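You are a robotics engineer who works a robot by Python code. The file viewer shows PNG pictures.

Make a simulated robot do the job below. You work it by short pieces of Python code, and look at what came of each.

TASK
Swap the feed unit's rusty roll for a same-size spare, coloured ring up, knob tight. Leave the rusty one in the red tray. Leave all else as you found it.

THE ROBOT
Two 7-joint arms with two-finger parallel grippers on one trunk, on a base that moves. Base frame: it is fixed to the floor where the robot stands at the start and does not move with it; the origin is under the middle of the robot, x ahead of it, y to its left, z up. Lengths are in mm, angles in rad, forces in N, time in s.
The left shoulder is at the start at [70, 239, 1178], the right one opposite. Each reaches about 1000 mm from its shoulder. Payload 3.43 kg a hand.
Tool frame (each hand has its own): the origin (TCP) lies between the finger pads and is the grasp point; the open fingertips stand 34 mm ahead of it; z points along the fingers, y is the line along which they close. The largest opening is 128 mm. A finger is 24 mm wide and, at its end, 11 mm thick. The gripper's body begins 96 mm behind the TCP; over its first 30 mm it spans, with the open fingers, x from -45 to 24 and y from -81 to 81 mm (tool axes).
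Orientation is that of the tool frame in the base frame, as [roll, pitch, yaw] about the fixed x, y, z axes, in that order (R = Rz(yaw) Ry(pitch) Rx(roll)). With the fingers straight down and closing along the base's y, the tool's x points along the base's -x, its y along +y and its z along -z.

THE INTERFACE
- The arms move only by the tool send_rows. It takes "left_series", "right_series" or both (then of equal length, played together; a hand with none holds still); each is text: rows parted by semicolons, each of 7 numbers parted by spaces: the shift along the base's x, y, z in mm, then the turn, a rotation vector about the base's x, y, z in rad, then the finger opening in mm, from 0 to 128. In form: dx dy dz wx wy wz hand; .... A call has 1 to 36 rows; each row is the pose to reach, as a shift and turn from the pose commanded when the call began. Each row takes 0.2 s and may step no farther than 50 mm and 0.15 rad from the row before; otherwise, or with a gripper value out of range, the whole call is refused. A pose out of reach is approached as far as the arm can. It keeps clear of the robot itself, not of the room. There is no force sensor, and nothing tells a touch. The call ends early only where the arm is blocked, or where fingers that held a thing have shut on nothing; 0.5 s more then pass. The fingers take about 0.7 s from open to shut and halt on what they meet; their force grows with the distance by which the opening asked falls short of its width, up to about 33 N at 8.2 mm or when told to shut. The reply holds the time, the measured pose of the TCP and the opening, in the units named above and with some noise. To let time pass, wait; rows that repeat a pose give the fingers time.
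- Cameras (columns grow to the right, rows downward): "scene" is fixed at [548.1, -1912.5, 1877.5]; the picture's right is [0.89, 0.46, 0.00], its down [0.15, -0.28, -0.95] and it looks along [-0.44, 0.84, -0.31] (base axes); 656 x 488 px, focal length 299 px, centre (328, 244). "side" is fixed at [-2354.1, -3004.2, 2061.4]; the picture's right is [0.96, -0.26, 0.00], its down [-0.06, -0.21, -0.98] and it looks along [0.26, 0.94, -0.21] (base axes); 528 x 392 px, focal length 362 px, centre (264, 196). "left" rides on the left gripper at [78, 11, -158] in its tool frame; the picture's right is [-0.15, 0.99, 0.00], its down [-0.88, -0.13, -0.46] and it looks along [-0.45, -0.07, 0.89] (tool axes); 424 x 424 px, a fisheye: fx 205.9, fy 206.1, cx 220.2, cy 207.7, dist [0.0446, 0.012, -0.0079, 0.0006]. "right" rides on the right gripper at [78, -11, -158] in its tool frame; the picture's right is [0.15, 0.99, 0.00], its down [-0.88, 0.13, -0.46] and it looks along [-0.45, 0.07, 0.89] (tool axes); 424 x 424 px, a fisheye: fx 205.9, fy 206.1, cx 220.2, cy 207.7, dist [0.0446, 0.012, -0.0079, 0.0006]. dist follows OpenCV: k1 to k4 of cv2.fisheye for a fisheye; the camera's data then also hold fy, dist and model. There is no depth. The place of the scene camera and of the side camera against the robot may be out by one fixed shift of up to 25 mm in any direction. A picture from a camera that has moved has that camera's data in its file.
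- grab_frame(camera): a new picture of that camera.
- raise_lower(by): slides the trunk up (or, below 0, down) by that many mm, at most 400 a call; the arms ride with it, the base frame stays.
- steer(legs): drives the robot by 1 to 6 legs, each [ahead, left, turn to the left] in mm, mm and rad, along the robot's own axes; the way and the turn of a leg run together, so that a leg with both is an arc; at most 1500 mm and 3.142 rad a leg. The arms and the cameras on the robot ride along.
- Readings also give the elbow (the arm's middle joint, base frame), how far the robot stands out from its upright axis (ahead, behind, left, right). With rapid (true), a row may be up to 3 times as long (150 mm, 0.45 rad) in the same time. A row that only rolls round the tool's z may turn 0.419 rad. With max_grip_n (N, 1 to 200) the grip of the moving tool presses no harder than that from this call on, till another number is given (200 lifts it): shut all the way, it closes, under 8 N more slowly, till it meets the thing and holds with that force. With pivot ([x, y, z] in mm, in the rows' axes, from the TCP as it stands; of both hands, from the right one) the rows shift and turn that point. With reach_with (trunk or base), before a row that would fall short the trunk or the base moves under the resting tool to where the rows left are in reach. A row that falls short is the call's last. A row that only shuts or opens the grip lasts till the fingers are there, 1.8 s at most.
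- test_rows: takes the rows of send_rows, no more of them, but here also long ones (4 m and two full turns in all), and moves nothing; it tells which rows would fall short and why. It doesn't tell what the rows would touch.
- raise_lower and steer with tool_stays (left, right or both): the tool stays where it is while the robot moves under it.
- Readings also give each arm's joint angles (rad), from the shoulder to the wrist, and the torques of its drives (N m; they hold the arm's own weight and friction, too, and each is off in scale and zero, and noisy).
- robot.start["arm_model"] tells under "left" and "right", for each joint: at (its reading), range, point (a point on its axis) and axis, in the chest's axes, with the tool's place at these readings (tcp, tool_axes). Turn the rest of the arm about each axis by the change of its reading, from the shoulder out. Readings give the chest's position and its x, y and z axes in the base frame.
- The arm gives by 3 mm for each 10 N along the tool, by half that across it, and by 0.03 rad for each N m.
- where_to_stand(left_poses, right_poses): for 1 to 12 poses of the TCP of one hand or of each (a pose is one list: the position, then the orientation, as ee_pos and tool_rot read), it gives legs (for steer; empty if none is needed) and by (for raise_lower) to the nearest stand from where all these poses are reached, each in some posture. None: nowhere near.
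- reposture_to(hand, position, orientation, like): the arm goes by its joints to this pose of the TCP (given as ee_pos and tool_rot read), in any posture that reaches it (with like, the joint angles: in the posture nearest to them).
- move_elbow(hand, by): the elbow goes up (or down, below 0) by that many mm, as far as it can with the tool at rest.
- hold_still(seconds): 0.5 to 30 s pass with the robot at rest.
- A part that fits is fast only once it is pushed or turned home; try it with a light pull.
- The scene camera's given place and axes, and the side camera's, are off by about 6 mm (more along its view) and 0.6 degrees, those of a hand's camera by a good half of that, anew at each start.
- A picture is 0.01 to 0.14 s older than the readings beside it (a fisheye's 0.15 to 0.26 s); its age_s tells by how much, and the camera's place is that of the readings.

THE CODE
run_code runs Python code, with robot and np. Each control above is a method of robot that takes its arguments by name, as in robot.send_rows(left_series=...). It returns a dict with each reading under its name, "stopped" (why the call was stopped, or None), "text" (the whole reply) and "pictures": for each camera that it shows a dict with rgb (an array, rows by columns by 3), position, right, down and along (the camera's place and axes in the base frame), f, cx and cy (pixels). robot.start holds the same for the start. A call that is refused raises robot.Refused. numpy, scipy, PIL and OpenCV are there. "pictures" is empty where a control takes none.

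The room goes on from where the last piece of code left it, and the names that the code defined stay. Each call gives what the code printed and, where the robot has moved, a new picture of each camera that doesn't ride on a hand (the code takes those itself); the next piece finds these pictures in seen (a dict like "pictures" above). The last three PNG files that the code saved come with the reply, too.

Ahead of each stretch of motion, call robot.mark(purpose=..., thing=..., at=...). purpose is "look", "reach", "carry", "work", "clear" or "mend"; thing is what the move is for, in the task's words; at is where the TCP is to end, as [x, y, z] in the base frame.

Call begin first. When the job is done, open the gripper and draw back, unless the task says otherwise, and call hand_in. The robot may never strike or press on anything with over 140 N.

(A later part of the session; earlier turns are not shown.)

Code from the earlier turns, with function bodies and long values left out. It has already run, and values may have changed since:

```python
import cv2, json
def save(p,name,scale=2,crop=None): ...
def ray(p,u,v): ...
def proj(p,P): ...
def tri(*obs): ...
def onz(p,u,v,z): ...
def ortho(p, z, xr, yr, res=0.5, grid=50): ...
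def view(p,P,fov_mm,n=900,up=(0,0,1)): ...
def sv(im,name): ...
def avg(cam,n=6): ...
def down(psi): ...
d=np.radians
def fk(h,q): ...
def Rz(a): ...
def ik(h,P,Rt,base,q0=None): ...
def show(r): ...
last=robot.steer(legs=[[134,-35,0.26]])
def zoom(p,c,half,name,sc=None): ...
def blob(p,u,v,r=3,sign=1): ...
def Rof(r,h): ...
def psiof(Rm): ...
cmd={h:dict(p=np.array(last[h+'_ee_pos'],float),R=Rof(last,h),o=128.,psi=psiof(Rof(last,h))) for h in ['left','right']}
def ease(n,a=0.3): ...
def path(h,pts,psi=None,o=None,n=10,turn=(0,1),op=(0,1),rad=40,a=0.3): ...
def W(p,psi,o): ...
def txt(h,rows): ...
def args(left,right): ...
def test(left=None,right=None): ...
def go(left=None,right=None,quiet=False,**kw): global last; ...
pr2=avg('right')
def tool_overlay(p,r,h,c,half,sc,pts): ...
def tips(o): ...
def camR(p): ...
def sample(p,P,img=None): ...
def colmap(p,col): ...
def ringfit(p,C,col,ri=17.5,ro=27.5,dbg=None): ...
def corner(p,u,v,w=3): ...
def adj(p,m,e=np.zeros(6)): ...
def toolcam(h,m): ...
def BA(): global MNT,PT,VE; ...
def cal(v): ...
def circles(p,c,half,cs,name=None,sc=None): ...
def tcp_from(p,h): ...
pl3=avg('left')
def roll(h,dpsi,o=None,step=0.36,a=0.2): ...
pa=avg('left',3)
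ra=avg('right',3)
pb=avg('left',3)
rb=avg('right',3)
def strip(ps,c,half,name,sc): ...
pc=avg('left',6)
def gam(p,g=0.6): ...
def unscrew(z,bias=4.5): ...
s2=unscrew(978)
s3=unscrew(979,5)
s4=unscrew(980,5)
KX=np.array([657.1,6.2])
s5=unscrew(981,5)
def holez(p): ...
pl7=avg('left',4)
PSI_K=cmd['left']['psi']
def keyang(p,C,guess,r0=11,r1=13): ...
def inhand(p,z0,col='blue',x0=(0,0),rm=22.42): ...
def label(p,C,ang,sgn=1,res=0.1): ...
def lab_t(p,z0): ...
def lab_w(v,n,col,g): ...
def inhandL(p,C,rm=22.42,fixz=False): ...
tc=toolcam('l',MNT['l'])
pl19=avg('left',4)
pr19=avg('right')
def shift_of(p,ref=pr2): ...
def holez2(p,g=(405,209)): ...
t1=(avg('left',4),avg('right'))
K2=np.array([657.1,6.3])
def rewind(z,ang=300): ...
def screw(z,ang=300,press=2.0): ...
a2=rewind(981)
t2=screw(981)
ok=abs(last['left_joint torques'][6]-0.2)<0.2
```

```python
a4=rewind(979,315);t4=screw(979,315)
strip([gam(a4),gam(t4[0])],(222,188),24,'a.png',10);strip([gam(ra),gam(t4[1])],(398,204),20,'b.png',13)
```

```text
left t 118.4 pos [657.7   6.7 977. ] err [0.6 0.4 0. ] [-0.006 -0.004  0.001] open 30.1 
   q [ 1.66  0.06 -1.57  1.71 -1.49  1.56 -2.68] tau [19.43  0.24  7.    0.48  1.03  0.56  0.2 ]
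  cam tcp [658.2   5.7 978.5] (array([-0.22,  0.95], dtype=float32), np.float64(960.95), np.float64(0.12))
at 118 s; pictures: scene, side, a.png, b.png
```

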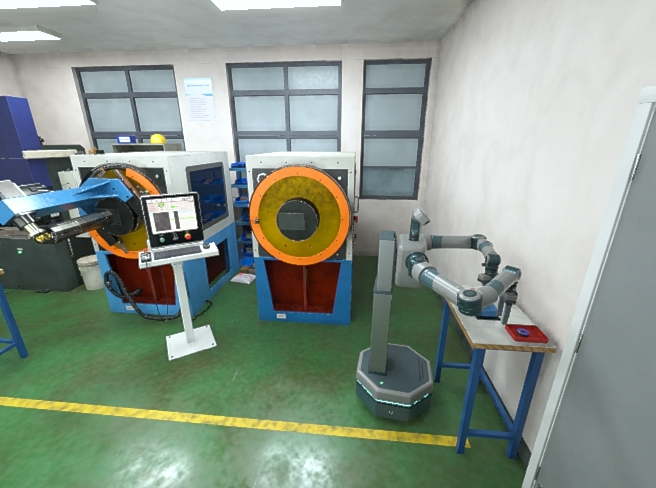

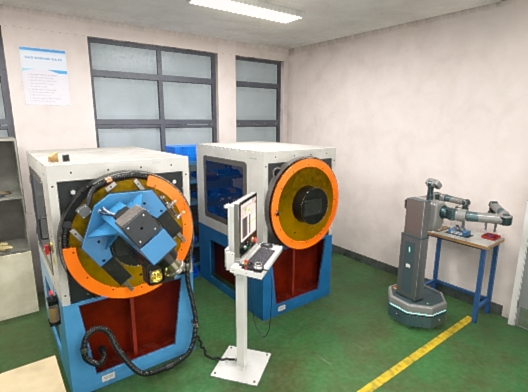

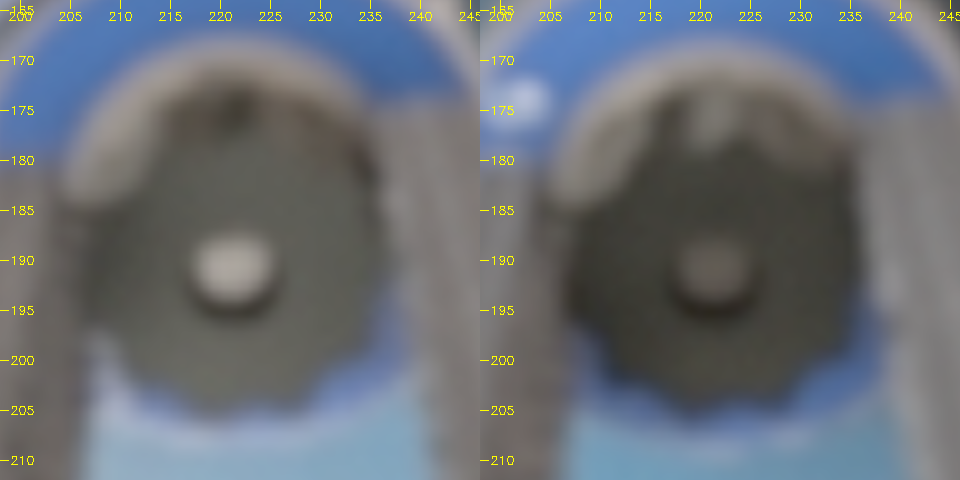

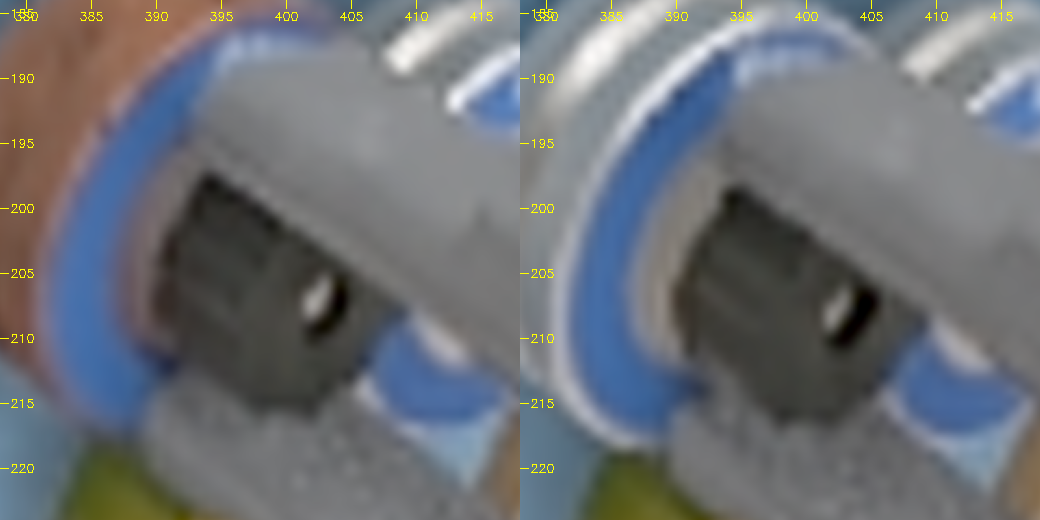

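```python
a5=rewind(978,315);p0=cmd['left']['psi'];tot=0;fin=[]
for step in (120,60,45,45,45):
    if tot==0:
        rows=[W([*K2,977],p0-0.1,0)]+[W([*K2,977],p0-0.1-(d(step)-0.1)*s,0) for s in ease(8,0.15)]
    else: rows=roll('left',-d(step),step=0.25)
    r=go(rows);tot+=step;fin.append((avg('left',4),avg('right',4)));print('  turned',tot)
    if r['stopped'] or abs(r['left_joint torques'][6]-0.2)>0.17: break
strip([gam(a5)]+[gam(f[0]) for f in fin],(222,188),22,'a.png',6);strip([gam(rb),gam(fin[-1][1])],(398,204),20,'b.png',13)
```

```text
left t 125.6 pos [655.5   6.5 978.2] err [-1.6  0.2  1.2] [ 0.005  0.001 -0.001] open 29.4 
   q [ 1.78  0.04 -1.71  1.7  -1.38  1.42  0.7 ] tau [20.82  0.98  8.43 -4.31 -0.53 -0.8   0.22]
  turned 120
left t 127.2 pos [656.3   6.6 978. ] err [-0.8  0.3  1. ] [ 0.004 -0.003 -0.003] open 29.4 
   q [ 1.72  0.05 -1.65  1.7  -1.44  1.48 -0.34] tau [20.46 -0.39  9.25 -2.2   0.37 -0.82  0.19]
  turned 180
left t 128.4 pos [657.1   7.4 977.9] err [0.  1.1 0.9] [ 0.001 -0.007 -0.001] open 29.4 
   q [ 1.7   0.05 -1.62  1.71 -1.46  1.51 -1.11] tau [19.24 -0.64  8.81  0.52  1.33 -0.41  0.15]
  turned 225
left t 129.7 pos [655.5   6.4 977.4] err [-1.6  0.1  0.4] [ 0.004 -0.005  0.   ] open 29.9 
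   q [ 1.68  0.05 -1.59  1.71 -1.48  1.54 -1.89] tau [20.55 -0.51  8.37 -1.98 -0.16 -0.78  0.11]
  turned 270
left t 131.0 pos [656.    5.4 978.8] err [-1.1 -0.9  1.8] [ 0.    -0.     0.011] open 29.9 
   q [ 1.65  0.05 -1.56  1.7  -1.49  1.57 -2.67] tau [19.95 -0.3   8.65  0.53  0.48 -0.55 -0.14]
  turned 315
at 131 s; pictures: scene, side, a.png, b.png
```

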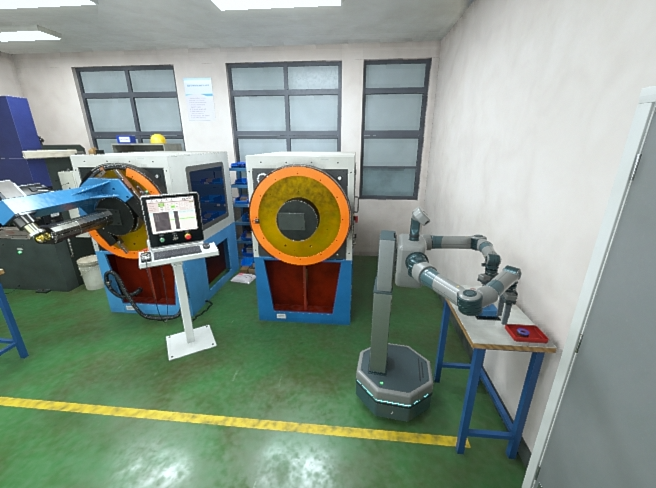

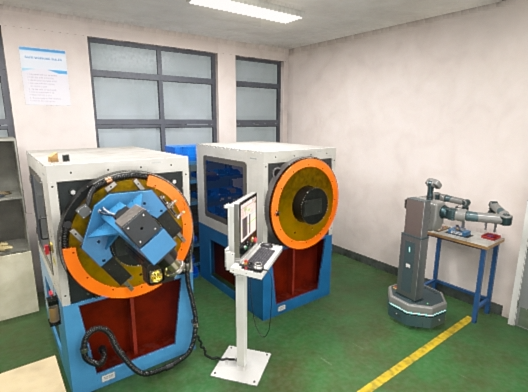

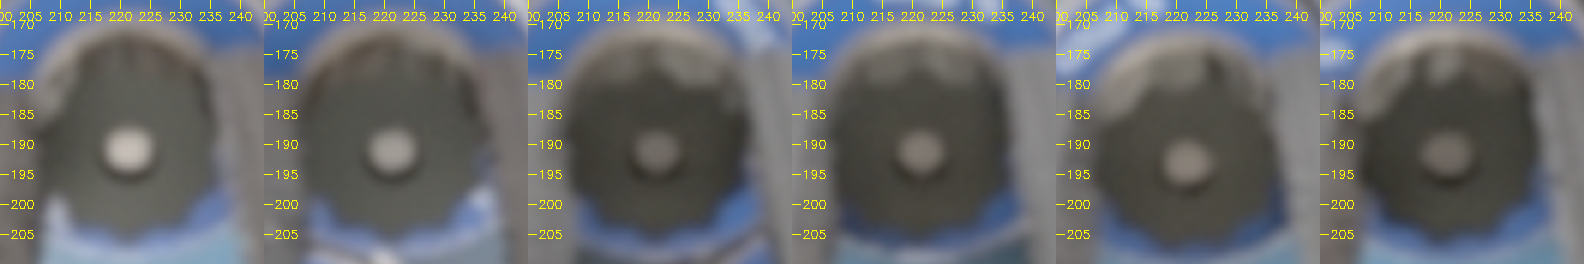

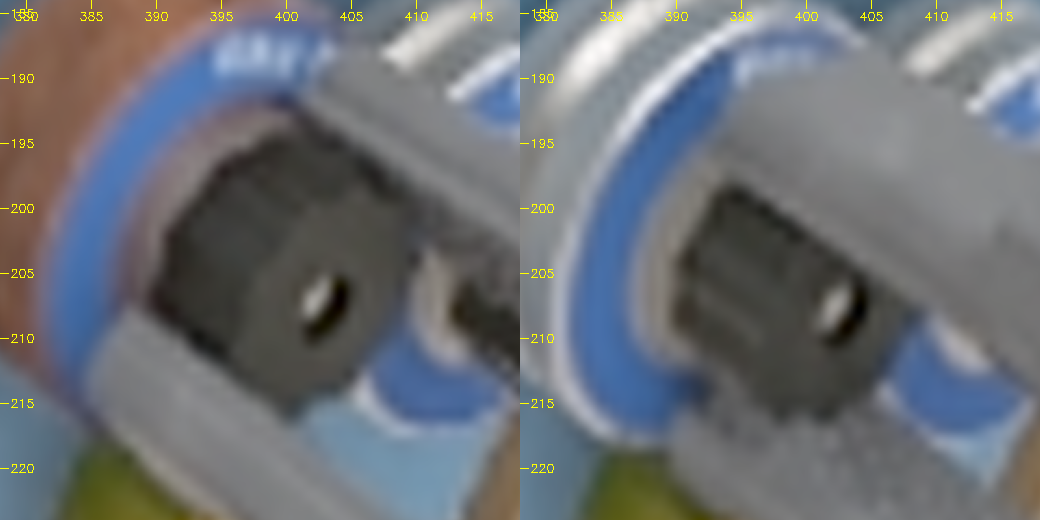

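```python
def ribphase(p,zt=19.7):
    tc=toolcam('l',MNT['l']);tc['rgb']=p['rgb'];C=onz(tc,*blob(p,221.3,191.7,5,1),zt+1.5);C[2]=zt
    th=d(np.arange(126,234,1.0));rr=np.arange(12.8,15.6,0.2)
    P=C+rr[None,:,None]*np.stack([np.cos(th),np.sin(th),0*th],-1)[:,None,:]
    g=sample(tc,P)[...,2].mean(1);x=th-np.pi
    A=np.stack([x*0+1,x,x*x,np.cos(10*th),np.sin(10*th)],1);c=np.linalg.lstsq(A,g,rcond=None)[0]
    a=np.degrees(np.arctan2(c[4],c[3]))/10;psi=np.degrees(psiof(tcp_from(p,'left')[1]))
    return 'in tool %.1f  world %.1f  amp %.1f psi %.1f'%(a%36,(psi+180-a)%36,np.hypot(c[3],c[4]),psi),C
for n,p in [('orig',pl3),('orig grip',pa),('135',pb),('300',pc),('a4',a4),('t4',t4[0]),('a5',a5)]+[(str(k),f[0]) for k,f in zip((120,180,225,270,315),fin)]: print(n,*ribphase(p))
ims=[]
for p in [pa,a5]+[f[0] for f in fin]:
    q=gam(adj(p,MNT['l']));c=tcp_from(p,'left')[0];ims.append(ortho(q,c[2]-19.7,(c[0]-20,c[0]+20),(c[1]-20,c[1]+20),0.14,0)[:285,:285])
sv(np.vstack([np.hstack(ims[:4]),np.hstack(ims[4:]+[ims[0]])]),'a.png')
```

```text
orig in tool 33.8  world 21.1  amp 11.7 psi -53.1 [ 1.  -1.2 19.7]
orig grip in tool 32.7  world 22.1  amp 12.2 psi -53.2 [ 1.3 -0.  19.7]
135 in tool 33.8  world 12.2  amp 8.3 psi 81.9 [ 1.6  0.1 19.7]
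300 in tool 32.7  world 34.1  amp 11.0 psi -113.2 [ 1.5  0.  19.7]
a4 in tool 0.8  world 9.2  amp 9.5 psi -98.0 [ 2.2 -0.1 19.7]
t4 in tool 1.1  world 17.6  amp 9.3 psi -53.3 [ 2.2  0.1 19.7]
a5 in tool 27.2  world 18.6  amp 11.5 psi -98.2 [ 1.8  0.1 19.7]
120 in tool 27.1  world 6.6  amp 11.9 psi 141.7 [ 1.7  0.  19.7]
180 in tool 28.4  world 17.2  amp 10.4 psi 81.6 [ 1.7  0.1 19.7]
225 in tool 28.2  world 8.5  amp 6.3 psi 36.7 [ 1.6  0.1 19.7]
270 in tool 3.2  world 24.5  amp 7.5 psi -8.3 [-0.4  0.1 19.7]
315 in tool 33.5  world 22.0  amp 9.8 psi -52.6 [ 1.3 -0.3 19.7]
at 131 s; pictures: a.png
```

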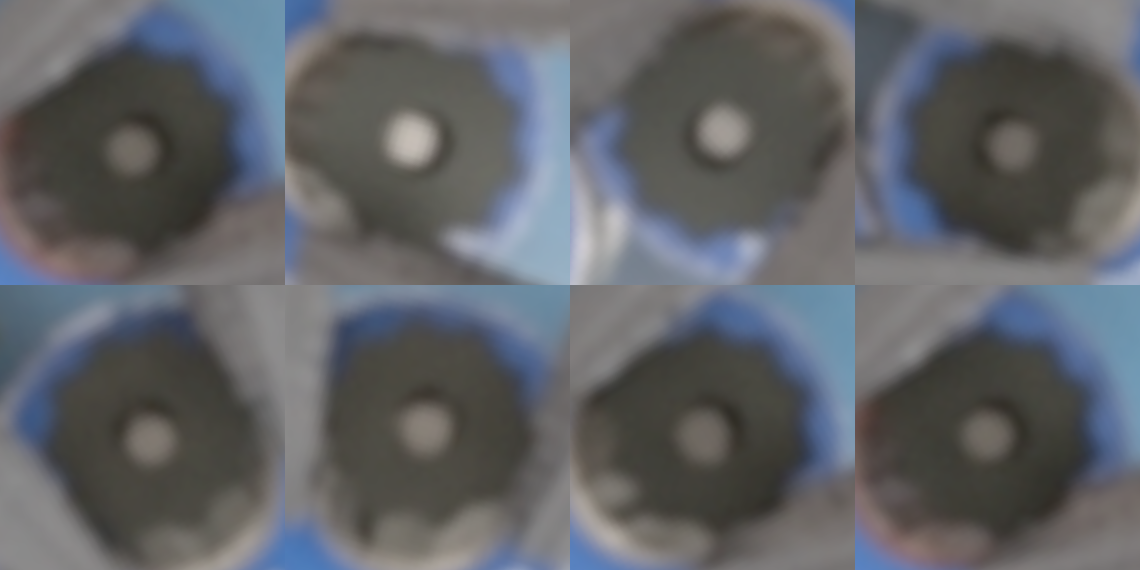

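```python
c=cmd['left']
r=go([W(c['p'],c['psi']-d(a),0) for a in (4,9,14)])
f6=(avg('left',6),avg('right',6));print(ribphase(f6[0]))
strip([gam(pa),gam(fin[-1][0]),gam(f6[0])],(222,188),22,'a.png',8);strip([gam(ra),gam(f6[1])],(398,204),20,'b.png',13)
```

```text
left t 132.2 pos [655.9   5.3 978.8] err [-1.2 -1.   1.8] [ 0.001 -0.006 -0.003] open 29.9 
   q [ 1.65  0.05 -1.56  1.71 -1.5   1.58 -2.92] tau [20.83 -0.86  8.13 -0.22  0.54 -0.27  0.06]
('in tool 17.8  world 23.0  amp 9.4 psi -67.3', array([ 1.3, -0. , 19.7]))
at 132 s; pictures: scene, side, a.png, b.png
```

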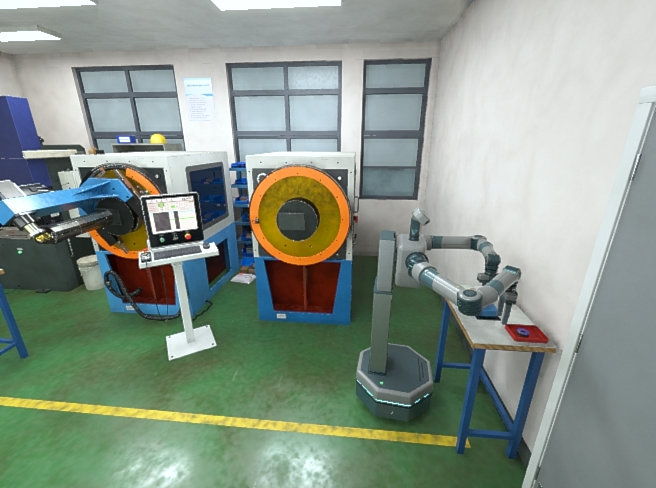

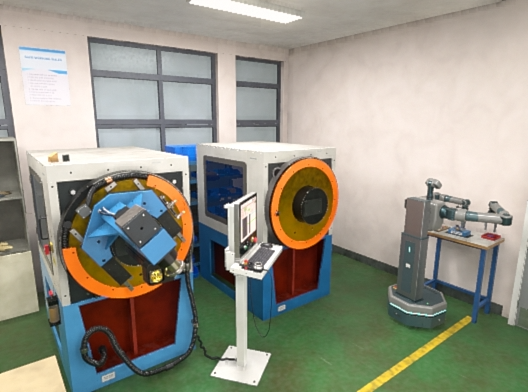

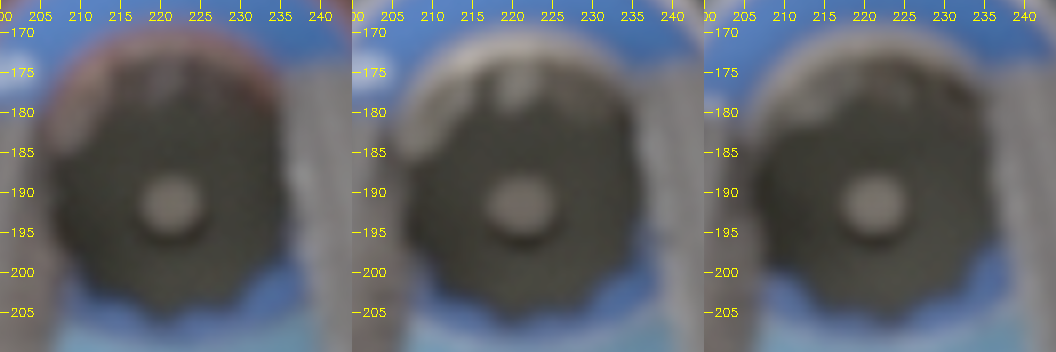

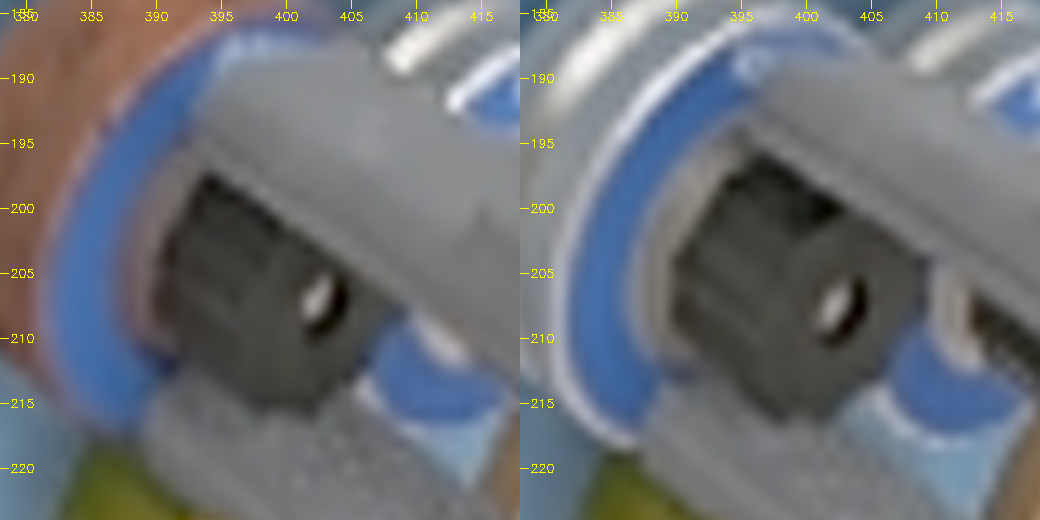

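```python
robot.mark(purpose='clear',thing='knob',at=[625,50,1110])
c=cmd['left'];first=[W(c['p'],c['psi'],46)]
cmd['left']['o']=46
go(first+path('left',[[*K2,1040],[625,50,1110]],d(-45),90,n=9,turn=(0.35,1),op=(0.35,1),rad=25))
pf=avg('left');prf=avg('right');save(pf,'l.png',2.4);save(prf,'r.png',2.4)
strip([gam(pr2),gam(prf)],(396,203),26,'b.png',11);print(shift_of(prf))
q=adj(pf,MNT['l'])
for n in ['red','green']:print(n,PT[n].round(1),ringfit(q,PT[n],n))
```

```text
left t 135.2 pos [ 623.8   50.6 1109.7] err [-1.2  0.6 -0.3] [-0.004 -0.    -0.   ] open 91.1 
   q [ 1.84  0.16 -1.43  1.78 -1.27  1.68 -2.53] tau [20.49  1.03  7.48 -4.63 -0.06  0.2   0.24]
[-0.2927385  0.9123618]
red [590.6 233.1 894.6] (array([591.67102858, 233.6469029 , 894.61756163]), array([17.75, 26.93]), 179, 0.14)
green [511.3 202.3 894.6] (array([512.44252583, 202.7103208 , 894.6344009 ]), array([18.15, 26.9 ]), 180, 0.2)
at 135 s; pictures: scene, side, l.png, r.png, b.png
```

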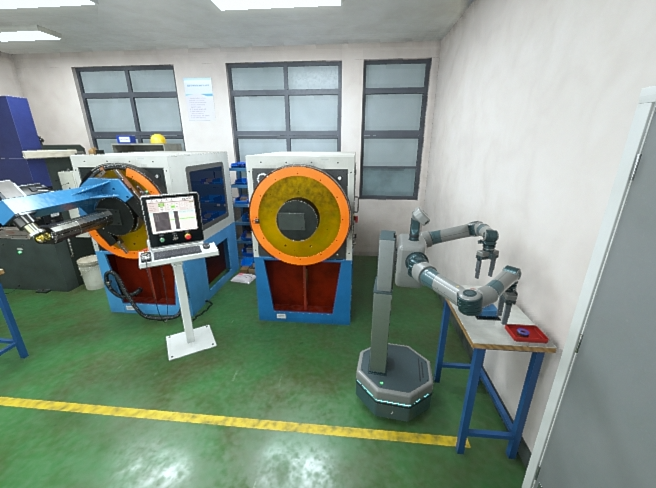

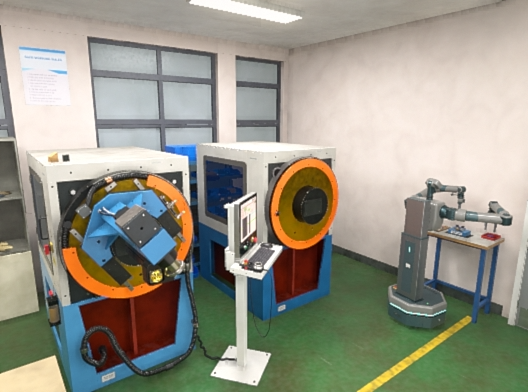

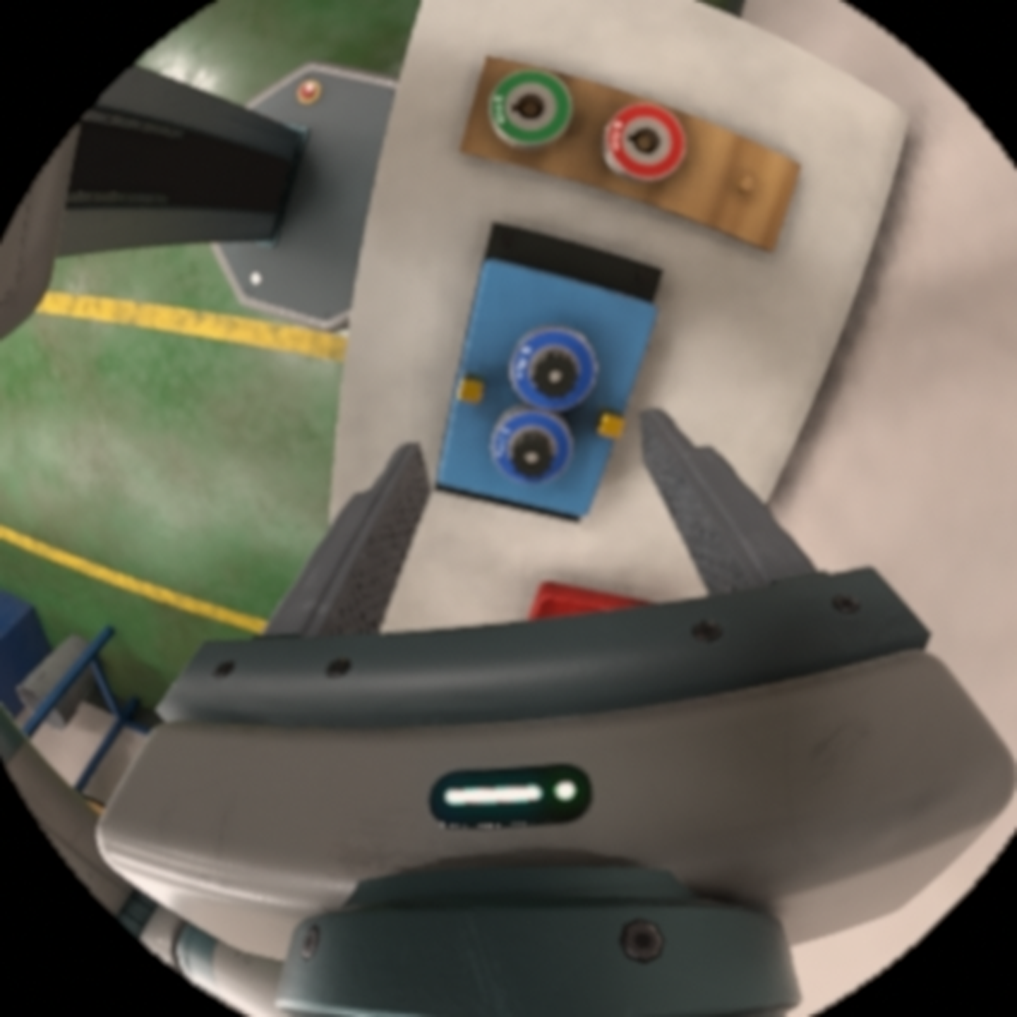

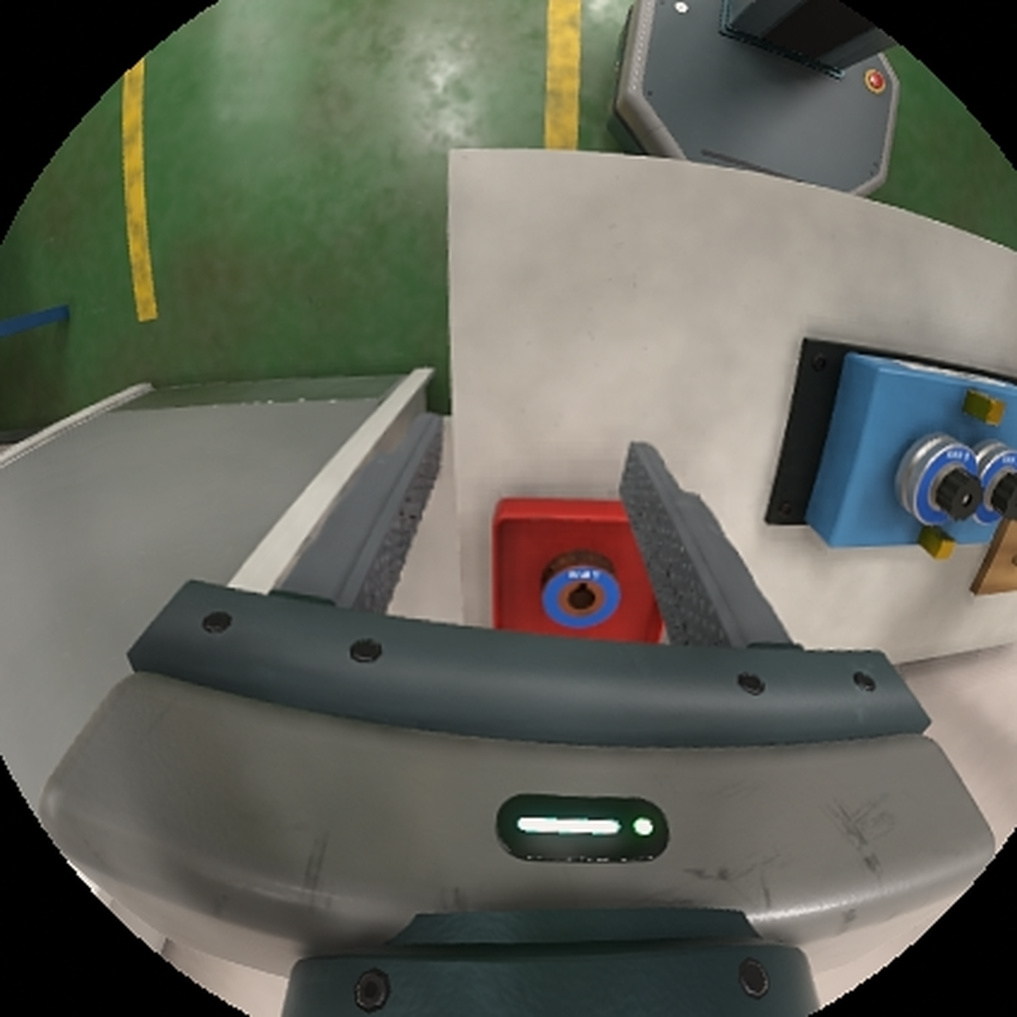

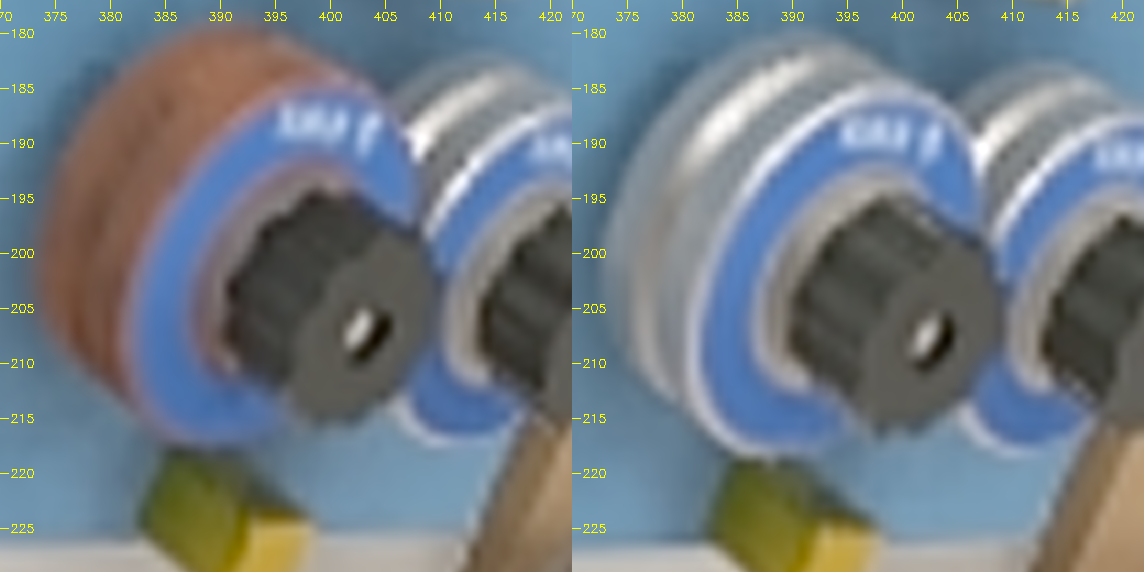

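Request:
hand_in()

```text
Handed in.
```

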